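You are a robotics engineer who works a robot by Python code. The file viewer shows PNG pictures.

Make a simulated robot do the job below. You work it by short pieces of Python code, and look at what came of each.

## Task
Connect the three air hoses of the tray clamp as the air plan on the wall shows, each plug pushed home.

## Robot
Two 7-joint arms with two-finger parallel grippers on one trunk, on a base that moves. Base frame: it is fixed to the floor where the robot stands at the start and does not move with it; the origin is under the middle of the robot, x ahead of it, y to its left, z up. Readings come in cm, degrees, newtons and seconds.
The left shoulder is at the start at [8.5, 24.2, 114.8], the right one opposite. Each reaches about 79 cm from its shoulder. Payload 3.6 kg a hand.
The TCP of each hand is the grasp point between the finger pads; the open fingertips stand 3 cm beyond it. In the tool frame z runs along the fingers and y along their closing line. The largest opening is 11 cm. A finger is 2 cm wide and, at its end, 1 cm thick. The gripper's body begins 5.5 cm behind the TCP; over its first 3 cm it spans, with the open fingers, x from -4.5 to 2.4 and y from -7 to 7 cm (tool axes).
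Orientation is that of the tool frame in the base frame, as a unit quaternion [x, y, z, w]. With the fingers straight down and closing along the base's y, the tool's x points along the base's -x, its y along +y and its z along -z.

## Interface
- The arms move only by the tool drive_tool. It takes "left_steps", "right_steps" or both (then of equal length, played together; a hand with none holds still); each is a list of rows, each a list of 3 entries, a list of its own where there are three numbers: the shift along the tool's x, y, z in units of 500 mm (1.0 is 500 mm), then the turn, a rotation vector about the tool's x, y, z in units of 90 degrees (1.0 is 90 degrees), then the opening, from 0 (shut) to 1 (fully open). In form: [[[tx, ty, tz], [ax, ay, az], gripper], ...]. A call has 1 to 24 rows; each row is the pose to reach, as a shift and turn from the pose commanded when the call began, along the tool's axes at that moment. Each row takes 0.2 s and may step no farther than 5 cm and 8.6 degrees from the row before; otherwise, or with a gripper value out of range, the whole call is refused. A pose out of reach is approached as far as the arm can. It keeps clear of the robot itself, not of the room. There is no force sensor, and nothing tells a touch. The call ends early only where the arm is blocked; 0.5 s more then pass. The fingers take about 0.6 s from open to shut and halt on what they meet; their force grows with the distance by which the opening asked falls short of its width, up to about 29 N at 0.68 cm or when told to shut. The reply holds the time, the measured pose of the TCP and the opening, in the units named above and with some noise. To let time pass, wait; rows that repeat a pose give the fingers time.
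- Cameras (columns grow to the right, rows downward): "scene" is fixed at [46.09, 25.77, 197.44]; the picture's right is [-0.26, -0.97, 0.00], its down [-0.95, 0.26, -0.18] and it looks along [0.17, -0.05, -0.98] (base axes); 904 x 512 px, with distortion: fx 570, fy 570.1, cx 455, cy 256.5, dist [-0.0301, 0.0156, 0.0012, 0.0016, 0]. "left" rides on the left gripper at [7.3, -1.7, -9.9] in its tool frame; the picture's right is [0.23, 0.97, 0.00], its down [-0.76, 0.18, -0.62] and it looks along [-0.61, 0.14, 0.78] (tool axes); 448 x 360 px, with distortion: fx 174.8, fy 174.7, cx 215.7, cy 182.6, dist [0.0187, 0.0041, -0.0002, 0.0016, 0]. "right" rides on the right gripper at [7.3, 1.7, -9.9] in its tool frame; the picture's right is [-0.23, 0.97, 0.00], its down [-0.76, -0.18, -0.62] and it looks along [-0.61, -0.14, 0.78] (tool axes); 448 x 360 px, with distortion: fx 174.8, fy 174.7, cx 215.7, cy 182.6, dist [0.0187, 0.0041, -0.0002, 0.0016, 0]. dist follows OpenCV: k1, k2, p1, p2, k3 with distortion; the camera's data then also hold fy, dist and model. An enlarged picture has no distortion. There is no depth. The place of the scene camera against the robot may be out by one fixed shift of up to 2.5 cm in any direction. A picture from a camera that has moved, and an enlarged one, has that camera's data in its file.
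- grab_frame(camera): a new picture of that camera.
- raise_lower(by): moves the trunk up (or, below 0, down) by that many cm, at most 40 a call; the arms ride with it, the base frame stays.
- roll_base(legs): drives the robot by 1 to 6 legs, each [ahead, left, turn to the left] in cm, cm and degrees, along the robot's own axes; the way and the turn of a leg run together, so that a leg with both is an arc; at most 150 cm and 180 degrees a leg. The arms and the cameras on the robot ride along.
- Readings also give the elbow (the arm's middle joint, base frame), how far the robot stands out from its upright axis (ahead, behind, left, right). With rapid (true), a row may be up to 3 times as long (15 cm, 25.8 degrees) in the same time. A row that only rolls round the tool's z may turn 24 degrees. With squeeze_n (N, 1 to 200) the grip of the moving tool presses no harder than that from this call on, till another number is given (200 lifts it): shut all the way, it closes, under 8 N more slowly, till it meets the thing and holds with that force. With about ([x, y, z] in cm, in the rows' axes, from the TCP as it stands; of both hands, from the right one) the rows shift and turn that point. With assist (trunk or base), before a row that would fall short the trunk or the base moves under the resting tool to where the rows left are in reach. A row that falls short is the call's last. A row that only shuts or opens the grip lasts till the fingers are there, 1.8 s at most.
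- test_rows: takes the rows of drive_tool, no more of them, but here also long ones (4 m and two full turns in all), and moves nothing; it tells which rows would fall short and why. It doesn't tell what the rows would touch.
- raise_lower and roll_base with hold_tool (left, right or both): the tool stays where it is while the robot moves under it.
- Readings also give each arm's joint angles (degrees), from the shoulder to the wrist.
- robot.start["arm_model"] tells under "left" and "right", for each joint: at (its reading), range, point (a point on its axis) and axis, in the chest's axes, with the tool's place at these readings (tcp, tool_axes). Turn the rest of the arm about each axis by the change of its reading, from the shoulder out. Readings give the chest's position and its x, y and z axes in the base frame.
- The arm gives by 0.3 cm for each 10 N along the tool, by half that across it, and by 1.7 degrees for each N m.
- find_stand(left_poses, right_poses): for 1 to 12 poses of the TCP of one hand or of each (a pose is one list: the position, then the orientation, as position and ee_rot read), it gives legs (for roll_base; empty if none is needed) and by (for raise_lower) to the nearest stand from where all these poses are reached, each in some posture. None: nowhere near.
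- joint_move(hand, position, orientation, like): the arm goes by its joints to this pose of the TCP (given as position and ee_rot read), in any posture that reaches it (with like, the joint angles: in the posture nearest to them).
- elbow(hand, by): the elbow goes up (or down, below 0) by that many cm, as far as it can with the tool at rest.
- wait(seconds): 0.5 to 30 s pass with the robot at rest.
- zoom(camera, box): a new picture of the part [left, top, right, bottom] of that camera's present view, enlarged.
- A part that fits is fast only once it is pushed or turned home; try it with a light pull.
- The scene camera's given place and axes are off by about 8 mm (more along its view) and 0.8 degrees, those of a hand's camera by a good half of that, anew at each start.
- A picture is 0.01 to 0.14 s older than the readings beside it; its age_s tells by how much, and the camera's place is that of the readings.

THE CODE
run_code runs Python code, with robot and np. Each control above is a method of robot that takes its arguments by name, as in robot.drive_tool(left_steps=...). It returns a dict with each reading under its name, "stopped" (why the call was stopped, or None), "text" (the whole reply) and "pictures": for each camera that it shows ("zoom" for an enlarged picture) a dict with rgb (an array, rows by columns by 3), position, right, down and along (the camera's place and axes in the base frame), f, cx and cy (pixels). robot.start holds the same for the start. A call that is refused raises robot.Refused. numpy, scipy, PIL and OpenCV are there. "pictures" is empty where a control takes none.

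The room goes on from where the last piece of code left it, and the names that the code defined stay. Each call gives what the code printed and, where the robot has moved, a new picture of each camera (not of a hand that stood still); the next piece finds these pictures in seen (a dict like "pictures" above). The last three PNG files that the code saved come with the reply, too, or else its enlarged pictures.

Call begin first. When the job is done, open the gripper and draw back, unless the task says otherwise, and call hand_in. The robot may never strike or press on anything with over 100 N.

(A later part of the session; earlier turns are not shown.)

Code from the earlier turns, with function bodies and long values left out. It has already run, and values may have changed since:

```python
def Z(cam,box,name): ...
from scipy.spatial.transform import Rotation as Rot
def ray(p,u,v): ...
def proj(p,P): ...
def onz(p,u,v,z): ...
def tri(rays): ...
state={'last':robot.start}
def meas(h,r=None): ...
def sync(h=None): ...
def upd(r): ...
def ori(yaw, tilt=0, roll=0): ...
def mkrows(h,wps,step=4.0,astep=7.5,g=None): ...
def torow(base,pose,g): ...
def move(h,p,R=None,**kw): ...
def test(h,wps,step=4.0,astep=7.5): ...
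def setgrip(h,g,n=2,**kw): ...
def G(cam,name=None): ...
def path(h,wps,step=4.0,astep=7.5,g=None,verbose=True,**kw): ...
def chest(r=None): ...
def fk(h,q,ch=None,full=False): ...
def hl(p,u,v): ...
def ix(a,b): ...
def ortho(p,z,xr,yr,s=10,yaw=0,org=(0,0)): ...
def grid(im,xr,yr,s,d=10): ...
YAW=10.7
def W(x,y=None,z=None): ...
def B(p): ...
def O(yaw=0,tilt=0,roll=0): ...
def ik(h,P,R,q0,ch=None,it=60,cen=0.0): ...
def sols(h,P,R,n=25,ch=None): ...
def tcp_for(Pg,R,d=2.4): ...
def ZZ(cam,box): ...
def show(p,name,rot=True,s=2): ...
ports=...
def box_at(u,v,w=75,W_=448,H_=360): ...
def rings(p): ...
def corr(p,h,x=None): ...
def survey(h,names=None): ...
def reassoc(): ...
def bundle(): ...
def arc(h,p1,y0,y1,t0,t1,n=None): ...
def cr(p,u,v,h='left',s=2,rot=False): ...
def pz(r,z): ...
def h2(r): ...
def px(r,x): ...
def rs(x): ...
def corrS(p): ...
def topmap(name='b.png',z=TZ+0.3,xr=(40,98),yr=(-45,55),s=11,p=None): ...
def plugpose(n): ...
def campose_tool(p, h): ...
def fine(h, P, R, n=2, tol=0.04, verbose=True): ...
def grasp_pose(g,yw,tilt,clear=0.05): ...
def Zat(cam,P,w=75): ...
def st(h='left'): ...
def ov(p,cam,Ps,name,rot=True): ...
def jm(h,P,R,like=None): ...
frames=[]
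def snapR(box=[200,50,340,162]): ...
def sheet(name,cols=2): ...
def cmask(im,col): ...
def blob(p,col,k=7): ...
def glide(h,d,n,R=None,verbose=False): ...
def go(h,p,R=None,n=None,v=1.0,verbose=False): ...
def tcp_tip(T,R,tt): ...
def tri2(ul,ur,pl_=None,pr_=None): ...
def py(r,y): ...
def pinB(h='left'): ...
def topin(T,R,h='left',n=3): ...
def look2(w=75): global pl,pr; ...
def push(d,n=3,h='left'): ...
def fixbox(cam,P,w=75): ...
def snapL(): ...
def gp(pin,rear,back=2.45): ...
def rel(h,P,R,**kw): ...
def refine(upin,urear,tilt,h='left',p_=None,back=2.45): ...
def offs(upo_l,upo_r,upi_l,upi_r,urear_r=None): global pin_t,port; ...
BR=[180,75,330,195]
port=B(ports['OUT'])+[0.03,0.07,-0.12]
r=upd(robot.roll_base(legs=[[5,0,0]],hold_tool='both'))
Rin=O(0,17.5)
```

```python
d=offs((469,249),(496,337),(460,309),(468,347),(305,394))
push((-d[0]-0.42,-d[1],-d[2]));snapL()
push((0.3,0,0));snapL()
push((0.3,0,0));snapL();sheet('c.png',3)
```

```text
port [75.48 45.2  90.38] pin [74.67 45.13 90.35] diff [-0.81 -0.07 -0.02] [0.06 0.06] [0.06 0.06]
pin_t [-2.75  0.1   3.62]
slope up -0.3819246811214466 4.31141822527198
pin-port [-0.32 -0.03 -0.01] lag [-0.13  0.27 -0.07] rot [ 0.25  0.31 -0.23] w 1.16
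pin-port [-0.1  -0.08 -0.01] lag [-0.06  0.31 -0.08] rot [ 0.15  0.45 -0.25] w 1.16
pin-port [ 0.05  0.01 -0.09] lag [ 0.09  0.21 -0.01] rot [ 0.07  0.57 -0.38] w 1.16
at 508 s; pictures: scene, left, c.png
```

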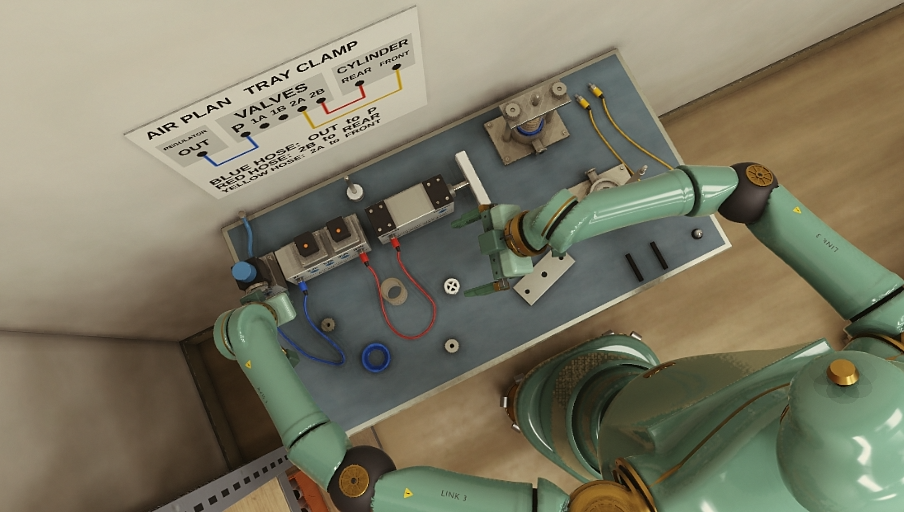

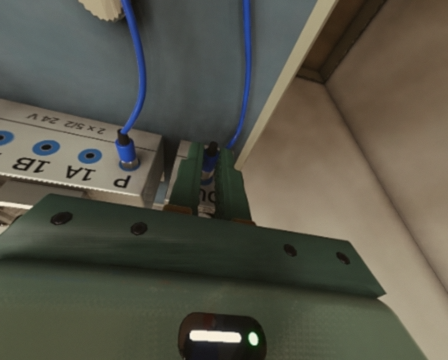

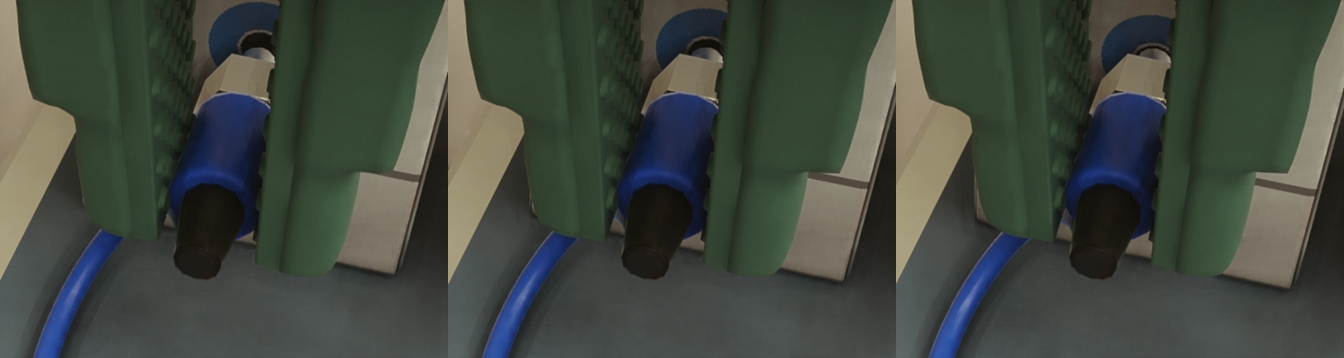

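```python
for d in (0.3,0.3,0.25,0.2):
    push((d,0,0));snapL()
sheet('c.png',2);look2()
```

```text
pin-port [ 0.2  -0.04  0.02] lag [ 0.23  0.26 -0.13] rot [ 0.22  0.78 -0.47] w 1.16
pin-port [0.35 0.09 0.03] lag [ 0.37  0.14 -0.15] rot [-0.04  0.81 -0.28] w 1.16
pin-port [ 0.65  0.02 -0.05] lag [ 0.33  0.21 -0.06] rot [ 0.06  0.68 -0.27] w 1.16
pin-port [ 0.7  -0.11 -0.09] lag [ 0.47  0.35 -0.02] rot [ 0.07  0.8  -0.27] w 1.16
at 511 s; pictures: scene, left, c.png, a.png, b.png
```

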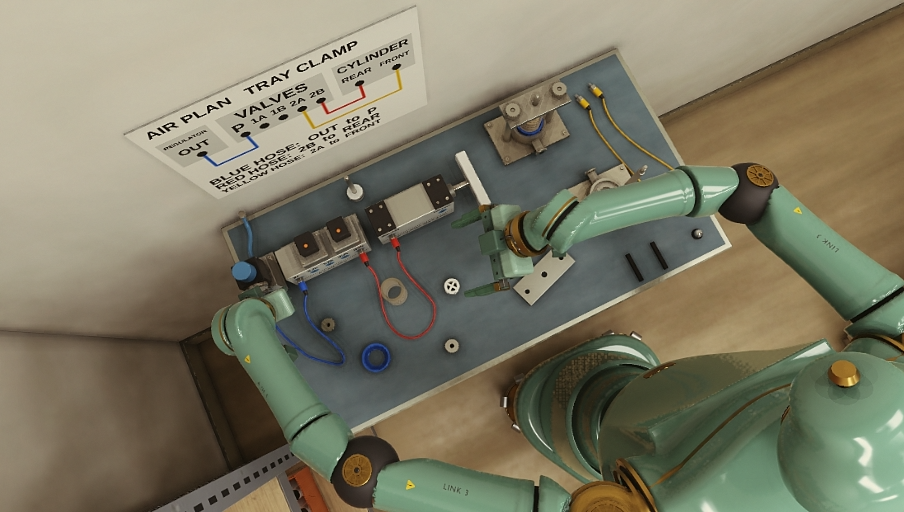

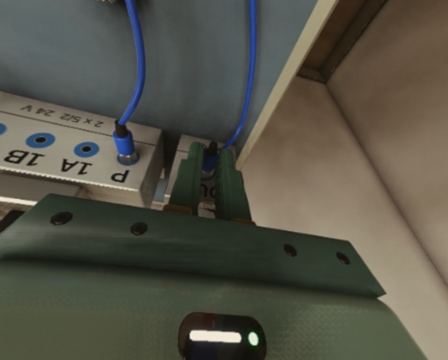

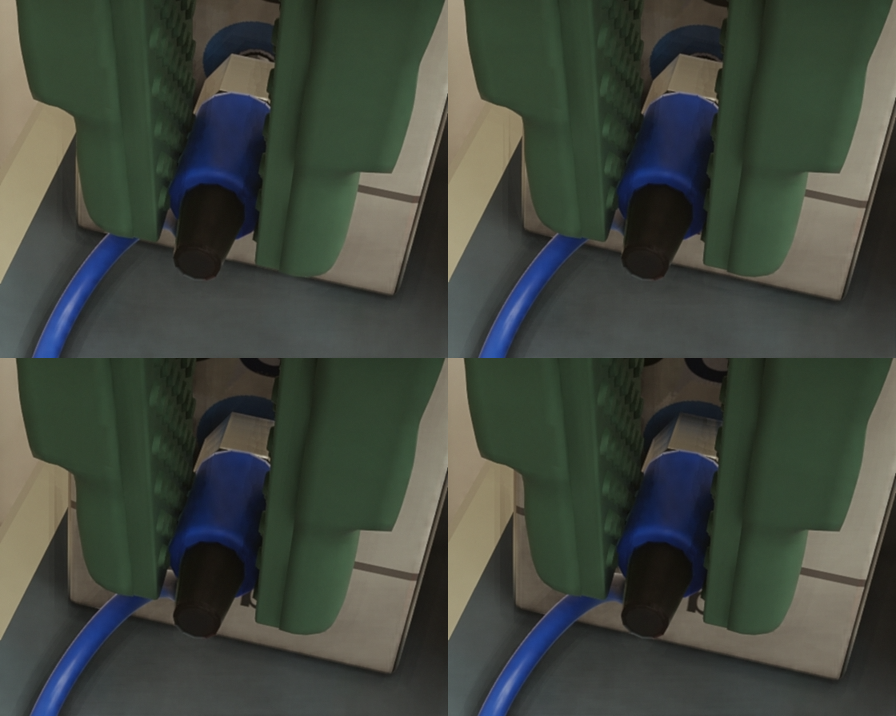

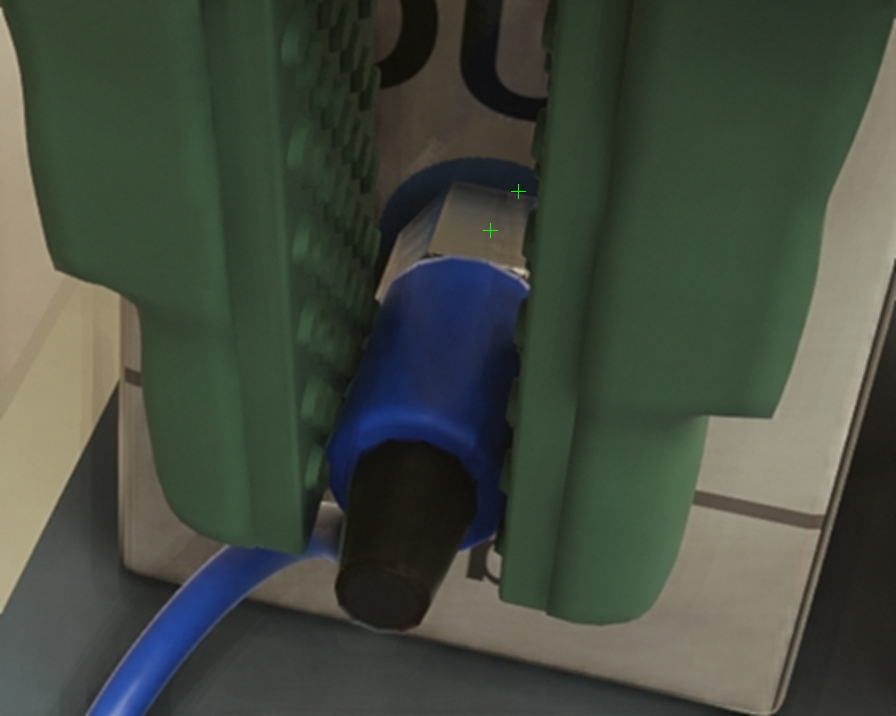

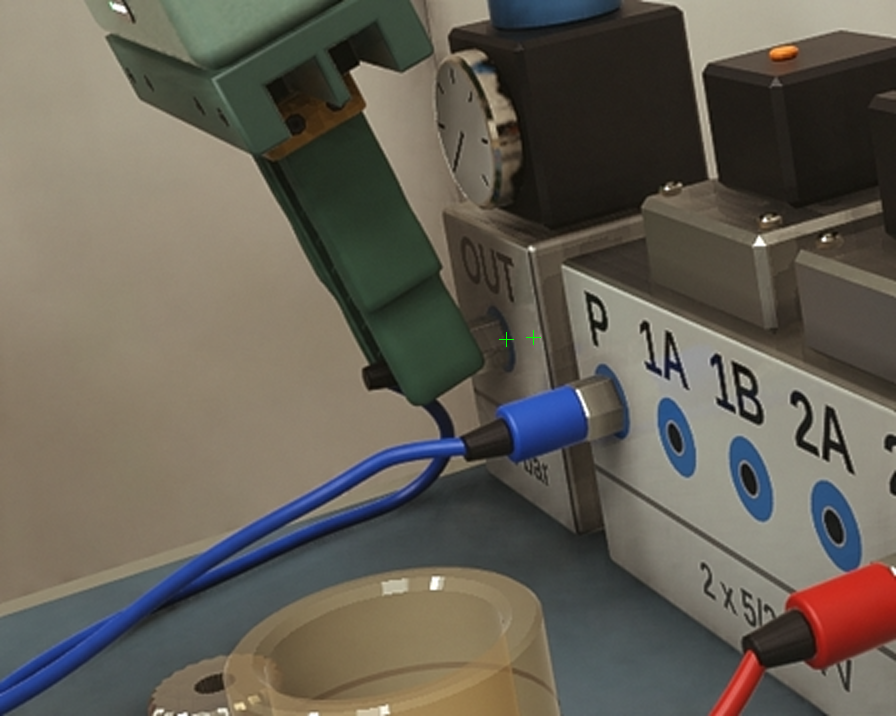

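```python
push((0.25,-0.1,0));snapL();push((-0.6,-0.05,0));push((-0.35,0,0));snapL();push((0.25,0,0))
setgrip('left',0.26,n=3)
glide('left',(-1.5,0,3.5),6);glide('left',(-3,-2,5),6);go('left',(63,30,108),O(0,15),v=2.5);st()
pr=Zat('right',W(port+[-2.5,-2,0]));show(pr,'a.png')
p=Zat('left',W(71,41,89),130);show(p,'b.png')
frames.clear()
```

```text
pin-port [ 0.71 -0.11 -0.09] lag [ 0.7   0.25 -0.04] rot [ 0.08  1.02 -0.15] w 1.16
pin-port [ 0.71 -0.11 -0.08] lag [ 0.14  0.22 -0.  ] rot [0.2  0.31 0.11] w 1.16
pin-port [ 0.71 -0.11 -0.07] lag [-0.19  0.24  0.03] rot [ 0.23 -0.28  0.36] w 1.16
pin-port [ 0.71 -0.12 -0.07] lag [0.05 0.23 0.01] rot [ 0.17 -0.03  0.11] w 1.16
left width 2.86 None
left B [ 63.19  29.77 107.93] elbow B [ 31.24  40.45 123.58] J [98.8, 78.4, -86.8, 105.8, 115.1, -98.5, 57.6] left extent 46.6
at 521 s; pictures: scene, left, a.png, b.png
```

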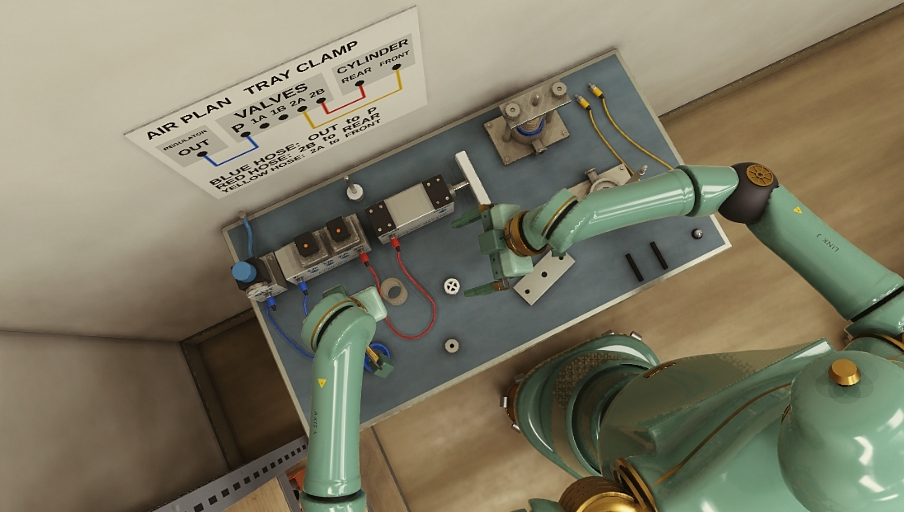

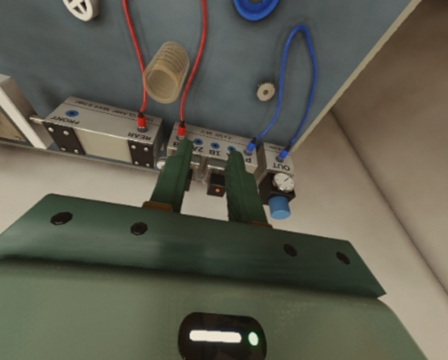

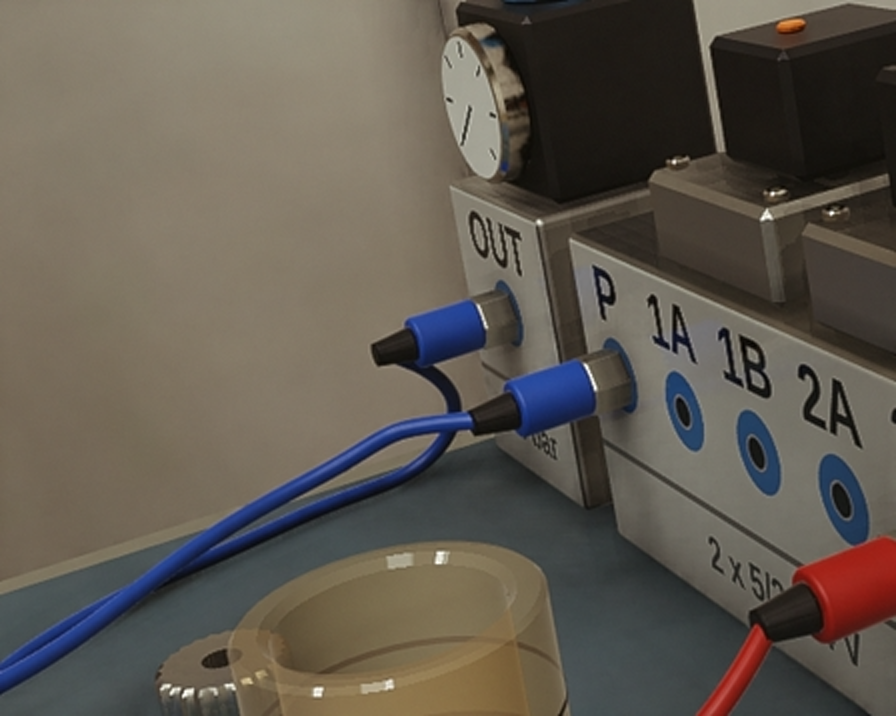

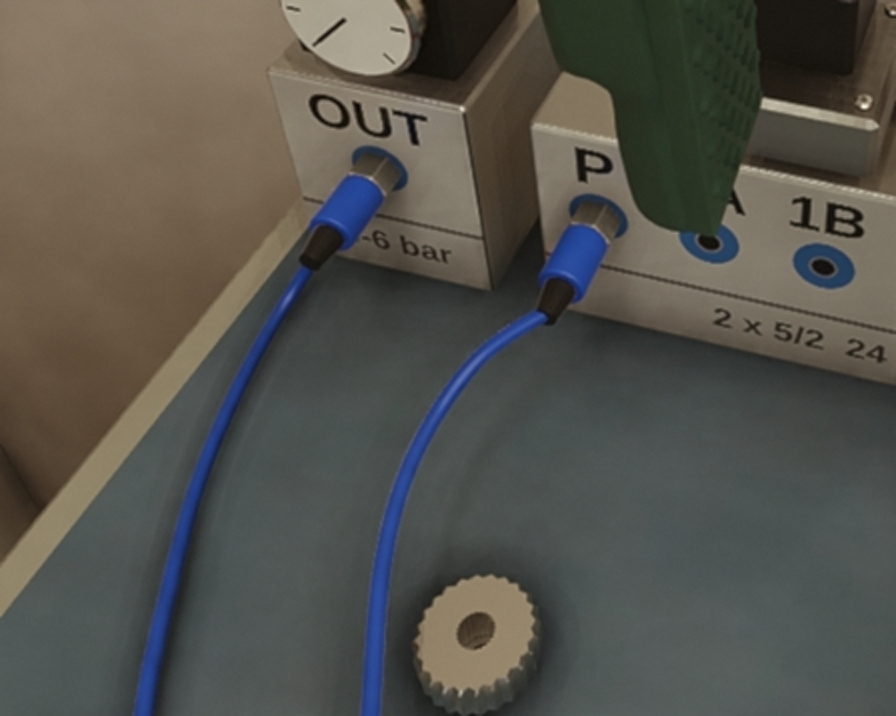

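```python
sync()
path('right',[(W(60,0,112),O(60,35)),(W(60,-14,118),O(30,25))],step=3);st('right')
wp=arc('left',(50,18,108),0,-100,15,15);print(test('left',wp));path('left',wp);st()
upd(robot.wait(seconds=0.5))
v=G('left');show(v,'a.png')
```

```text
right at [ 61.48  -2.64 118.02] err [-0.08 -0.02  0.02] rot err [ 0.   -0.38 -0.1 ] w 11.01 J [114.9, 21.8, -86.6, 112.0, 117.0, -97.2, 92.0]
right B [ 59.92 -14.01 118.02] elbow B [ 50.65 -46.78 133.  ] J [114.9, 21.8, -86.6, 112.0, 117.0, -97.2, 92.0] left extent 46.6
every row is in reach
left at [ 45.71  26.96 108.07] err [-0.08 -0.01  0.07] rot err [ 0.22 -0.04  0.2 ] w 2.86 J [92.7, 83.8, -78.8, 129.0, 139.8, -105.7, -20.4]
left B [ 49.92  18.   108.07] elbow B [ 28.53  40.97 123.25] J [92.7, 83.8, -78.8, 129.0, 139.8, -105.7, -20.4] left extent 47.7
at 527 s; pictures: scene, right, left, a.png
```

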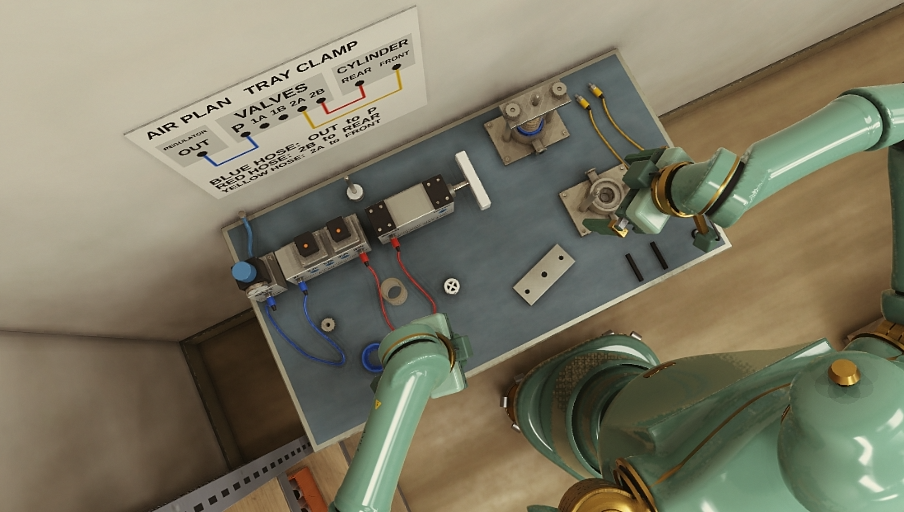

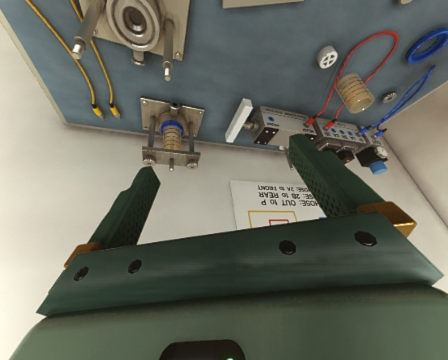

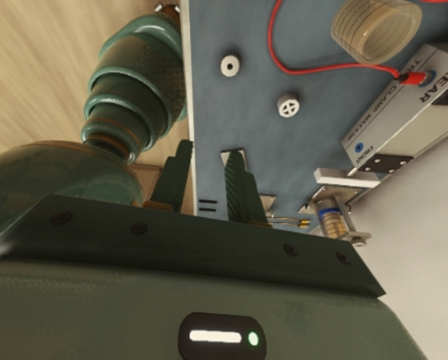

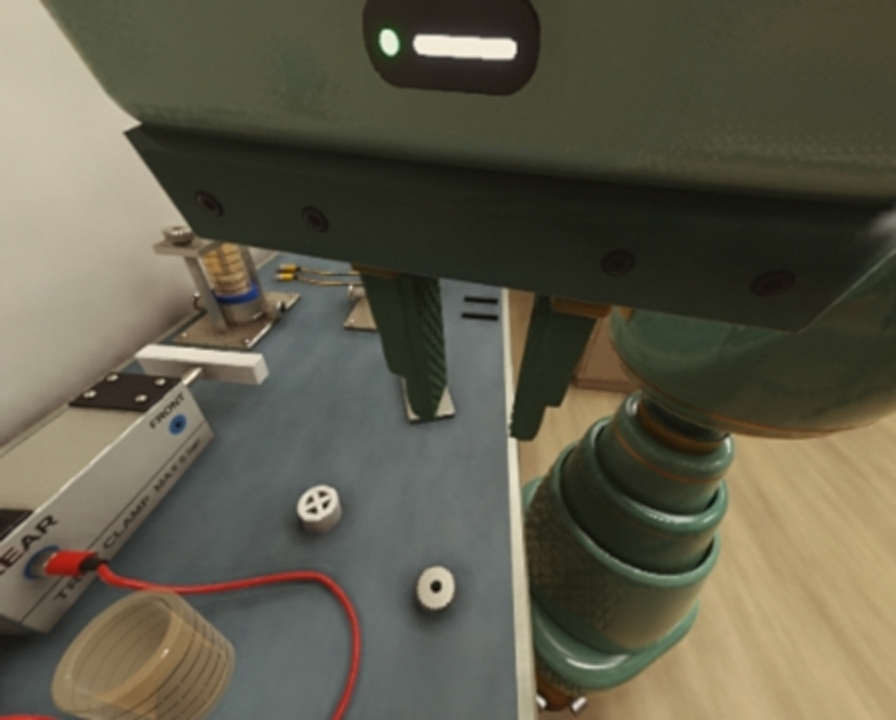

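```python
for uv in [(610,320),(622,365),(640,395),(590,430),(560,460),(530,500)]: print(uv,py(cr(v,*uv,rot=True),-14))
def chest_at(x,y,hd,z=117,bow=9.5):
    Rh=Rot.from_euler('z',hd+YAW,degrees=True);off=6.65-(z-115)*0.33
    return W(x,y,0)+Rh.apply([off,0,z]),(Rh*Rot.from_euler('y',bow,degrees=True)).as_matrix()
qr=[90,5,-70,70,100,-80,40];ql=[90,50,-90,70,110,-80,40]
for stand in [(20,-12,14),(22,-11,12),(22,-12,18)]:
    ch=chest_at(*stand);print(stand)
    for n,h,P,R,q0 in [('FRONT','right',W(73.3,8,93),O(0,9),qr),('ypick','right',W(85.5,-32,89.2),O(12,10),qr),('2A','left',W(73.3,28.8,93),O(0,9),ql)]:
        q,e,m,el=ik(h,P,R,q0,ch,cen=0.3);print('  ',n,q.round(0),round(e,4),round(m),el.round(0))
```

```text
(610, 320) [ 31.85 -14.    91.84]
(622, 365) [ 27.83 -14.    84.49]
(640, 395) [ 23.25 -14.    78.99]
(590, 430) [ 28.52 -14.    70.  ]
(560, 460) [ 31.66 -14.    61.09]
(530, 500) [ 34.82 -14.    46.78]
(20, -12, 14)
   FRONT [  90.   -8.  -84.   56.  104. -107.  111.] 0.0 15 [ 61. -19. 112.]
   ypick [ 77.  50. -71.  81. 100. -96.  60.] 0.0 63 [ 59. -50. 109.]
   2A [  85.   39.  -75.   75.  106. -102.   52.] 0.0 58 [ 42.  36. 111.]
(22, -11, 12)
   FRONT [  91.   -7.  -87.   62.  106. -107.  115.] 0.0 16 [ 63. -20. 112.]
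   ypick [ 77.  51. -72.  85. 100. -96.  62.] 0.0 59 [ 60. -51. 109.]
   2A [  85.   46.  -77.   85.  107. -101.   58.] 0.0 57 [ 43.  39. 111.]
(22, -12, 18)
   FRONT [  93.    1.  -90.   69.  108. -106.  120.] 0.0 24 [ 66. -21. 113.]
   ypick [ 75.  60. -72.  91. 100. -94.  64.] 0.0 53 [ 61. -52. 110.]
   2A [  86.   35.  -76.   76.  106. -102.   53.] 0.0 58 [ 42.  36. 111.]
at 527 s; pictures: none, as the robot has not moved
```

```python
path('right',[(W(62,-28,118),O(-5,20))],step=3)
path('left',[(W(58,12,116),O(-60,20)),(W(62,4,118),O(-25,25))]);st()
r=upd(robot.roll_base(legs=[[0,0,15.2],[4.9,0.6,0]]));print(r['stopped'],r['robot x, y, heading'],B([*r['robot x, y, heading'][:2],0]));sync()
def st(h='left'):
    r=state['last'];p,R=meas(h);print(h,'B',B(p),'elbow B',B(r[h+'_elbow']),'J',r[h+'_joint angles'],'chest',B(r['chest position']))
st();st('right')
```

```text
right at [ 66.08 -16.15 118.08] err [-0.04 -0.15  0.08] rot err [-0.12 -0.06 -0.37] w 11.01 J [123.9, 37.9, -98.0, 115.3, 126.5, -104.3, 114.4]
left at [ 60.27  15.28 118.15] err [ 0.09 -0.16  0.15] rot err [0.14 0.08 0.44] w 2.86 J [118.0, 51.5, -90.3, 120.4, 121.3, -95.8, 75.0]
left B [ 62.06   3.82 118.15] elbow B [ 42.66  33.12 130.88] J [118.0, 51.5, -90.3, 120.4, 121.3, -95.8, 75.0] left extent 39.1
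None [23.03, -7.56, 25.8] [ 21.23 -11.7    0.  ]
left B [ 60.16  17.01 118.1 ] elbow B [ 33.82  40.21 130.56] J [118.0, 51.5, -90.3, 120.4, 121.3, -95.8, 74.8] chest [ 24.66 -10.91 123.01]
right B [ 68.46 -13.73 118.22] elbow B [ 60.02 -43.76 135.17] J [124.7, 37.7, -97.8, 115.1, 127.3, -104.7, 114.4] chest [ 24.66 -10.91 123.01]
at 534 s; pictures: scene, right, left
```

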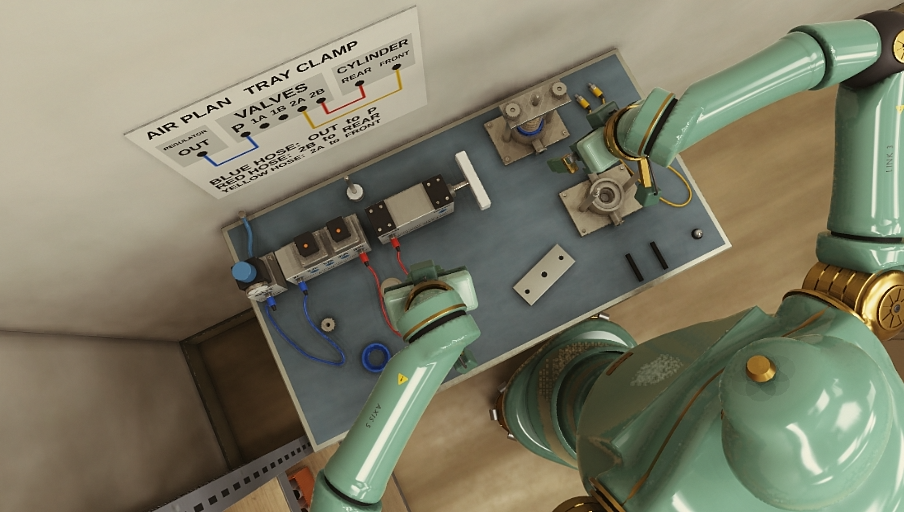

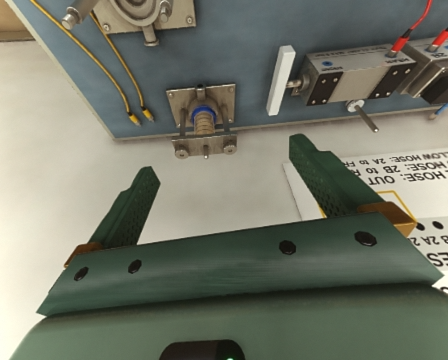

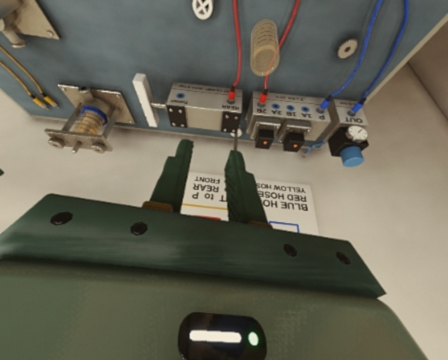

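```python
wp=[(W(74,-30,114),O(12,12)),(W(82,-32,104),O(12,10))];print(test('right',wp));path('right',wp,g=0.26,step=3);st('right')
wp=[(W(62,4,116),O(-60,35))];print(test('left',wp));path('left',wp,step=3);st()
upd(robot.wait(seconds=0.5))
pr=Zat('right',W(85.5,-30.5,86.6),85);show(pr,'a.png')
pl=Zat('left',W(80,-26,90),110);show(pl,'b.png')
```

```text
every row is in reach
right at [ 86.64 -16.28 103.85] err [ 0.12 -0.06 -0.15] rot err [-0.17  0.25 -0.13] w 2.79 J [101.0, 57.5, -96.8, 91.6, 115.0, -94.9, 66.4]
right B [ 82.11 -32.08 103.85] elbow B [ 58.05 -52.38 123.86] J [101.0, 57.5, -96.8, 91.6, 115.0, -94.9, 66.4] chest [ 24.84 -10.79 123.04]
every row is in reach
left at [ 60.35  15.44 116.04] err [ 0.17 -0.    0.04] rot err [-0.22  0.1  -0.24] w 2.86 J [99.3, 39.2, -76.5, 114.4, 120.8, -80.3, 24.3]
left B [ 62.17   3.97 116.04] elbow B [ 40.51  36.76 124.89] J [99.3, 39.2, -76.5, 114.4, 120.8, -80.3, 24.3] chest [ 24.81 -10.79 123.04]
at 539 s; pictures: scene, right, left, a.png, b.png
```

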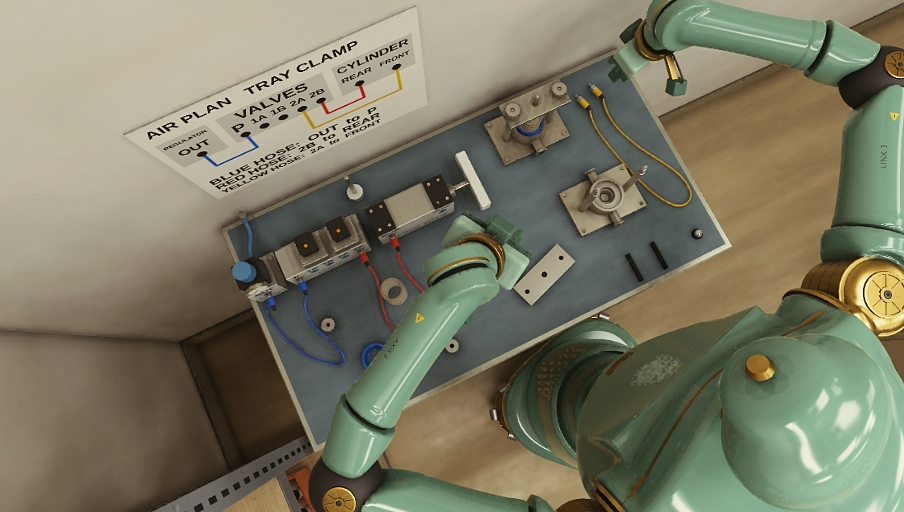

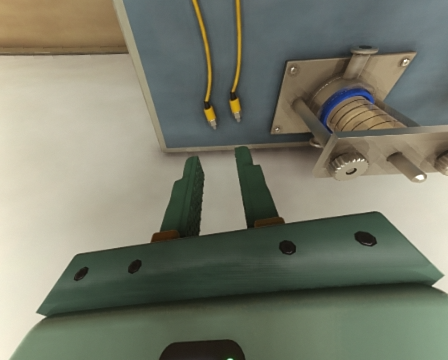

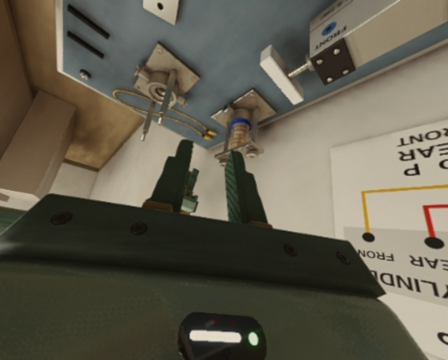

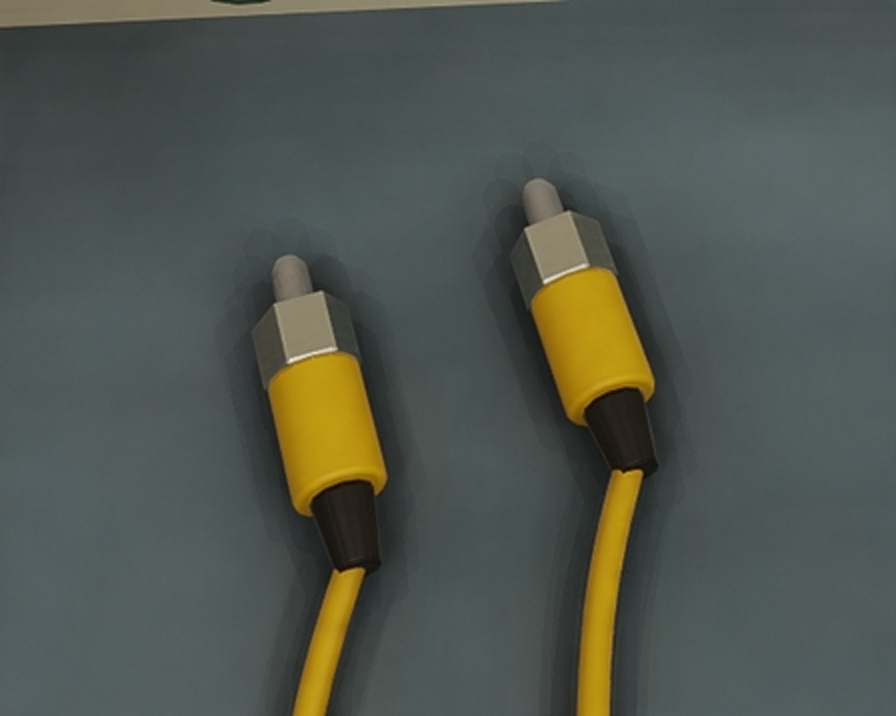

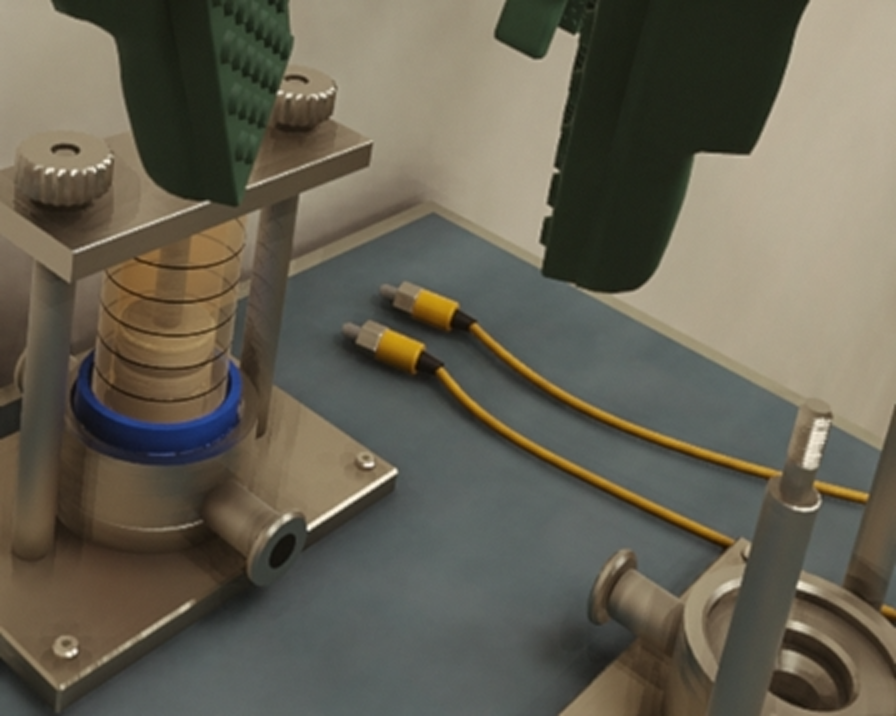

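```python
print(tri2((388,291),(540,196)),tri2((471,326),(637,463)))
g,Pg,Rg,dg,pin_r=refine((540,196),(637,463),10,'right',pr);print(B(Pg),pin_r)
print(test('right',[(Pg+[0,0,7],Rg),(Pg,Rg)]))
rel('right',Pg+[0,0,7],Rg,step=2.5);rel('right',Pg+[0,0,2.0],Rg,step=1.5);upd(robot.wait(seconds=0.5));st('right')
pr=Zat('right',W(g));pp,RR=meas('right')
ov(pr,'right',[Pg+Rg.apply(pin_r),W(g)]+[pp+RR.apply(x) for x in ([1,1.4,3],[1,-1.4,3])],'a.png')
```

```text
(array([ 87.61, -31.99,  86.89]), array([0.15, 0.15])) (array([ 83.78, -33.14,  86.64]), array([0.1, 0.1]))
plug [ 87.96 -31.95  86.6 ] [ 83.9  -33.12  86.6 ] 4.224006136992581 16.137709800994923
[ 85.17 -32.75  89.18] [-2.41 -0.    3.04]
every row is in reach
right B [ 85.06 -32.74  91.2 ] elbow B [ 58.8  -49.81 117.8 ] J [84.3, 51.5, -95.0, 77.1, 102.5, -76.4, 48.6] chest [ 24.83 -10.8  123.04]
at 541 s; pictures: scene, right, a.png
```

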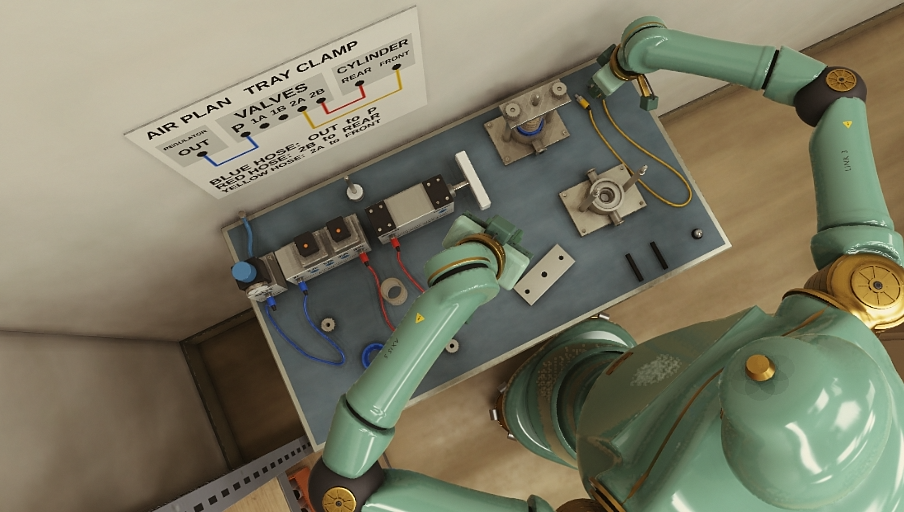

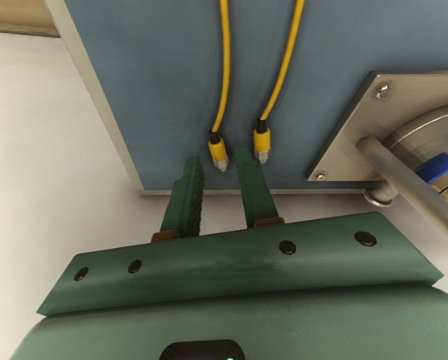

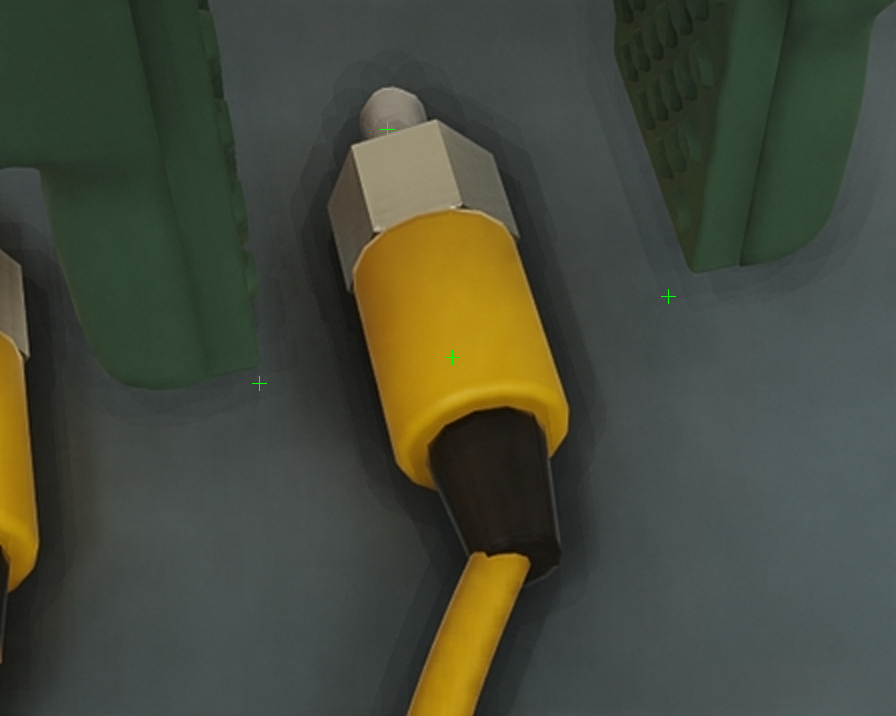

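```python
g,Pg,Rg,dg,pin_r=refine((393,120),(517,556),10,'right',pr,back=2.4);print(B(Pg),pin_r)
rel('right',Pg+[0,0,1.0],Rg,step=1);rel('right',Pg+[0,0,-0.03],Rg,step=0.5);st('right')
RBX=[184,130,259,190]
def snapRH(): p=ZZ('right',RBX);frames.append(p['rgb'][::-1,::-1]);return p
def snapS(box): p=ZZ('scene',box);frames.append(p['rgb']);return p
snapRH()
setgrip('right',0.16,n=2);setgrip('right',0.0,n=4);st('right');snapRH()
glide('right',(0,0,1.0),6);upd(robot.wait(seconds=1.5));snapRH()
SB=[520,50,770,250];snapS(SB)
sheet('a.png')
```

```text
plug [ 88.06 -31.99  86.6 ] [ 83.92 -33.17  86.6 ] 4.301467839004094 15.862552293367152
[ 85.31 -32.77  89.18] [-2.36 -0.    3.03]
right B [ 85.26 -32.77  89.29] elbow B [ 59.26 -49.05 116.8 ] J [82.2, 49.9, -95.2, 74.6, 101.1, -74.6, 48.1] chest [ 24.84 -10.8  123.04]
right width 1.7 None
right width 1.27 None
right B [ 85.22 -32.82  89.3 ] elbow B [ 59.78 -49.33 117.25] J [83.8, 49.8, -97.7, 74.6, 102.0, -73.4, 47.8] chest [ 24.82 -10.8  123.  ]
at 548 s; pictures: scene, right, a.png
```

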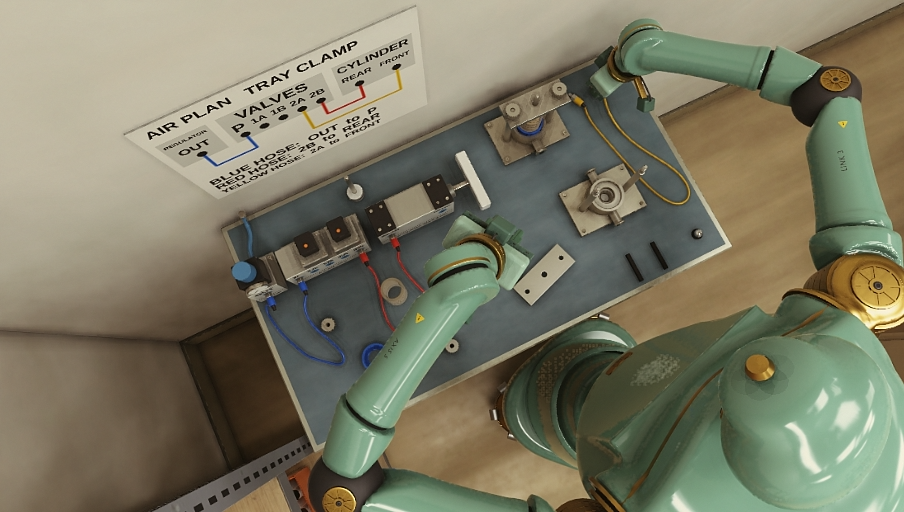

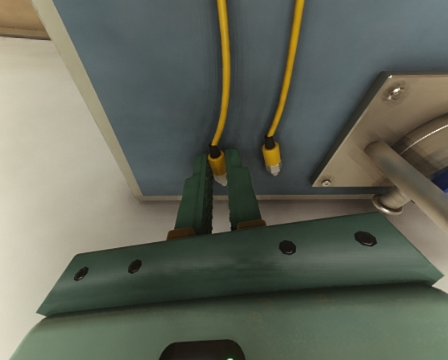

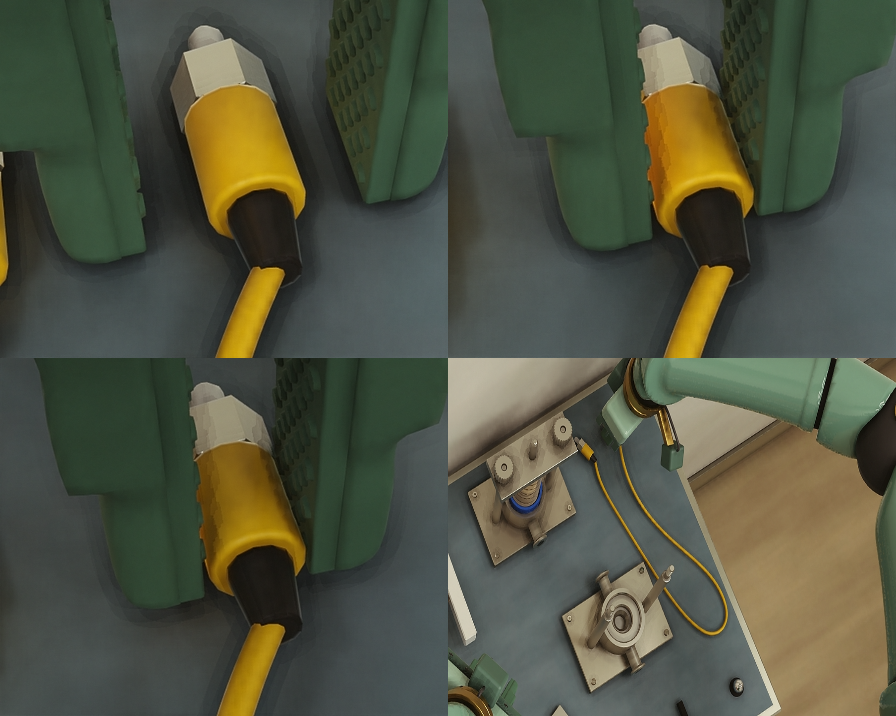

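```python
go('right',(83,-33,97),O(12,10),v=0.7);snapS(SB)
go('right',(79,-34,107),O(10,14),v=0.8);snapS(SB)
go('right',(77,-34,117),O(8,22),v=0.8);snapS(SB)
go('right',(77,-34,127),O(8,32),v=0.8);snapS(SB);st('right')
sheet('a.png')
```

```text
right B [ 77.23 -33.93 126.7 ] elbow B [ 52.41 -57.02 130.23] J [124.1, 67.0, -85.7, 108.7, 123.9, -115.0, 85.7] chest [ 24.72 -10.8  123.29]
at 561 s; pictures: scene, right, a.png
```

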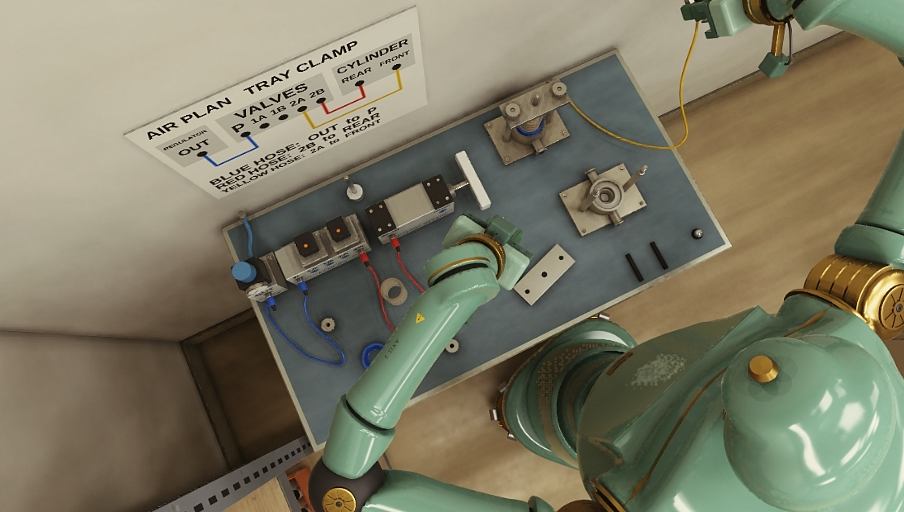

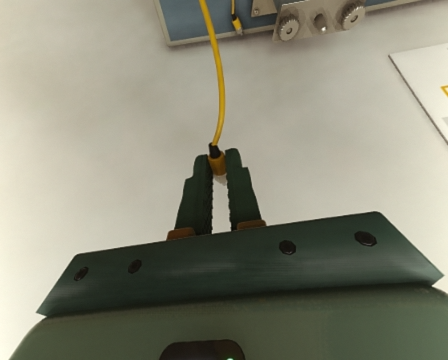

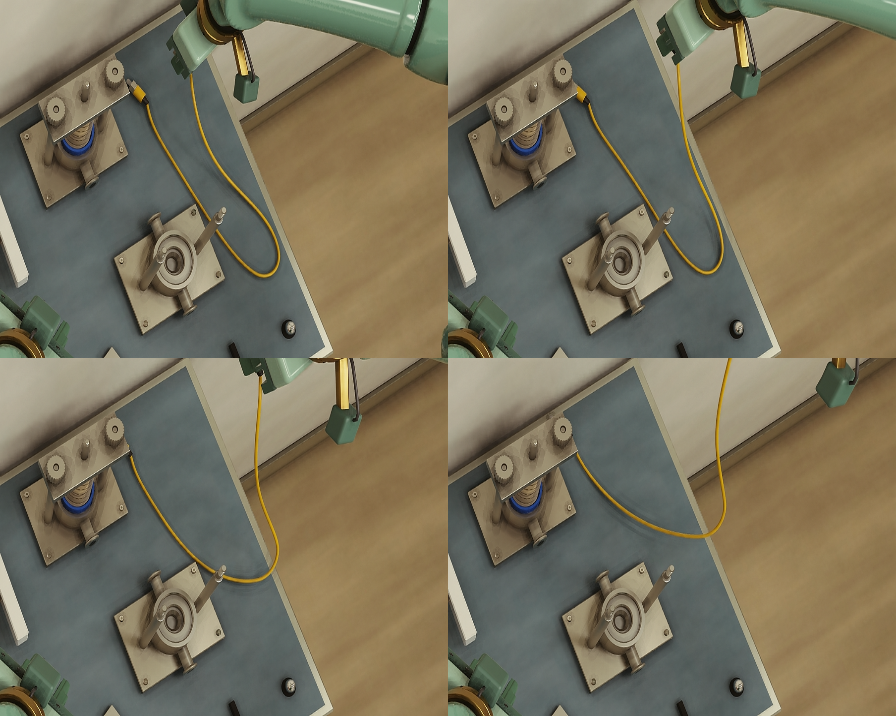

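```python
wp=[(W(80,-32,137),O(8,45)),(W(83,-31,146),O(8,55)),(W(83,-31,153),O(8,62)),(W(82,-32,160),O(8,68))];print(test('right',wp))
LO=[150,90,270,186]
def snapLO(box=None): p=ZZ('left',box or LO);frames.append(p['rgb'][::-1,::-1]);return p
setgrip('left',0.9,n=2)
go('right',(80,-32,137),O(8,45),v=0.9);snapLO()
go('right',(83,-31,145),O(8,55),v=0.7);snapLO()
go('right',(83,-31,149),O(8,58),v=0.4);snapLO()
go('right',(83,-31,152),O(8,61),v=0.3);snapLO();st('right')
sheet('a.png')
```

```text
every row is in reach
left width 9.94 None
right B [ 83.17 -31.13 151.78] elbow B [ 55.27 -48.42 139.26] J [136.5, 45.0, -74.6, 75.8, 105.7, -109.3, 68.0] chest [ 24.71 -10.91 123.14]
at 579 s; pictures: scene, right, left, a.png
```

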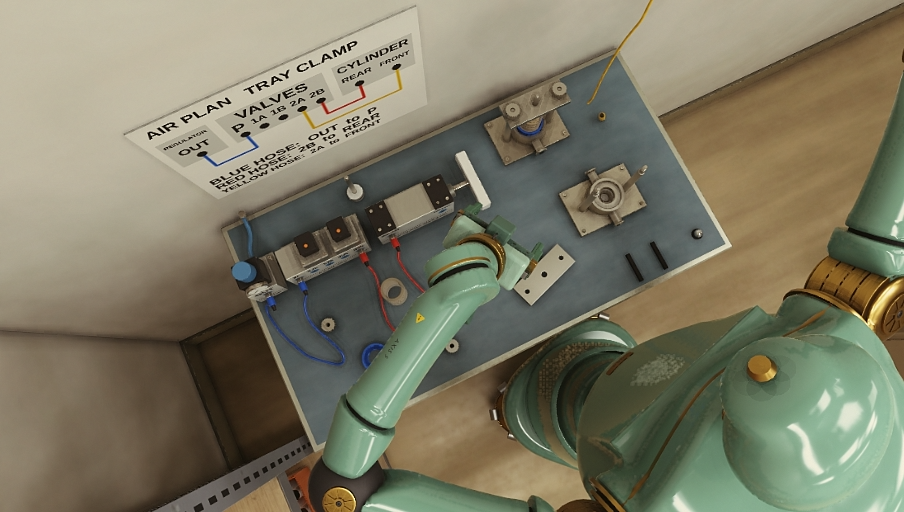

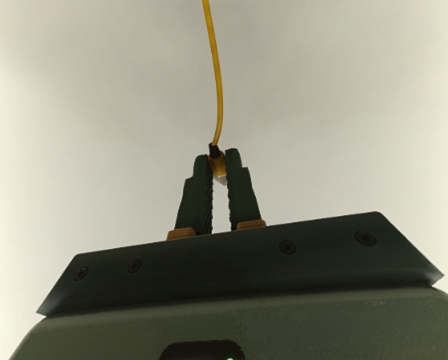

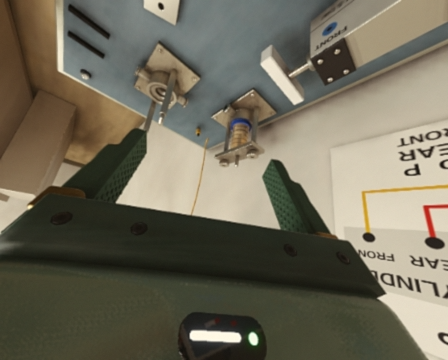

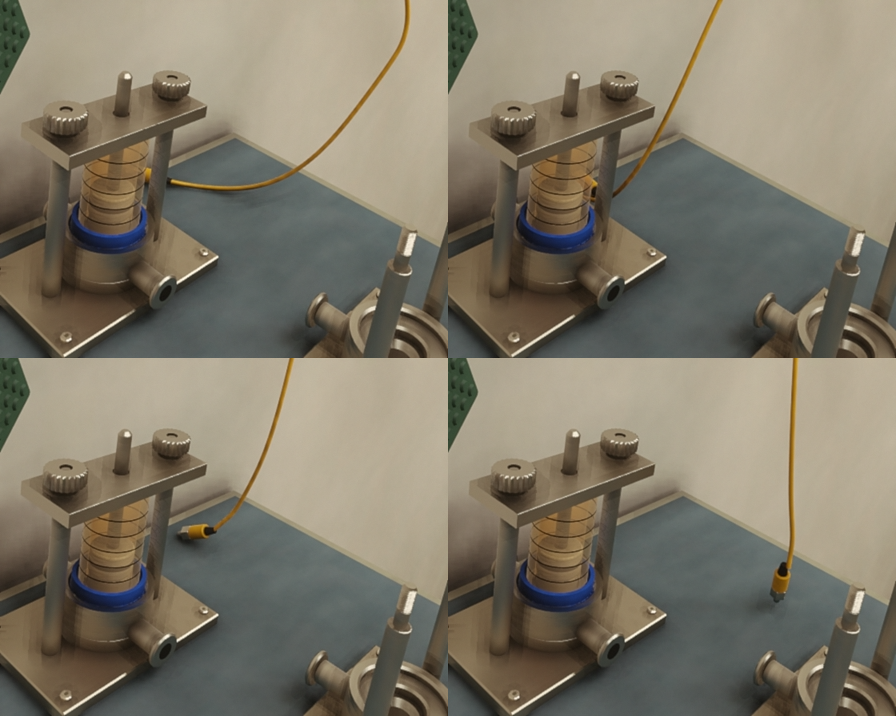

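```python
go('right',(80,-32,156),O(8,65),n=8)
r=upd(robot.raise_lower(by=22));print(r['stopped'],r['text']);sync();st();st('right')
```

```text
None t: 586.9
left_position: [60.45, 15.59, 137.83]
left_ee_rot: [0.398, 0.867, -0.127, 0.273]
left_grip_width: 9.94
left_joint angles: [91.4, 36.3, -74.8, 106.0, 121.8, -82.8, 19.0]
left_elbow: [31.64, 40.9, 146.01]
right_position: [84.91, -16.68, 177.85]
right_ee_rot: [-0.137, 0.832, 0.088, 0.531]
right_grip_width: 1.27
right_joint angles: [126.3, 38.5, -59.5, 67.9, 97.3, -115.0, 63.8]
right_elbow: [61.27, -35.4, 161.19]
trunk travel left (down, up): [-56.3, 20.0]
robot x, y, heading: [23.02, -7.57, 25.8]
stands out: [55.4, 32.2, 47.2, 49.1]
chest position: [23.23, -7.48, 144.88]
chest axes: [[0.9006, 0.4345, -0.0132], [-0.4345, 0.9007, 0.0001], [0.0119, 0.0056, 0.9999]]
left B [ 62.29   4.1  137.83] elbow B [ 38.68  34.31 146.01] J [91.4, 36.3, -74.8, 106.0, 121.8, -82.8, 19.0] chest [ 21.44 -11.66 144.88]
right B [ 80.34 -32.15 177.85] elbow B [ 53.63 -46.16 161.19] J [126.3, 38.5, -59.5, 67.9, 97.3, -115.0, 63.8] chest [ 21.44 -11.66 144.88]
at 587 s; pictures: scene, right, left
```

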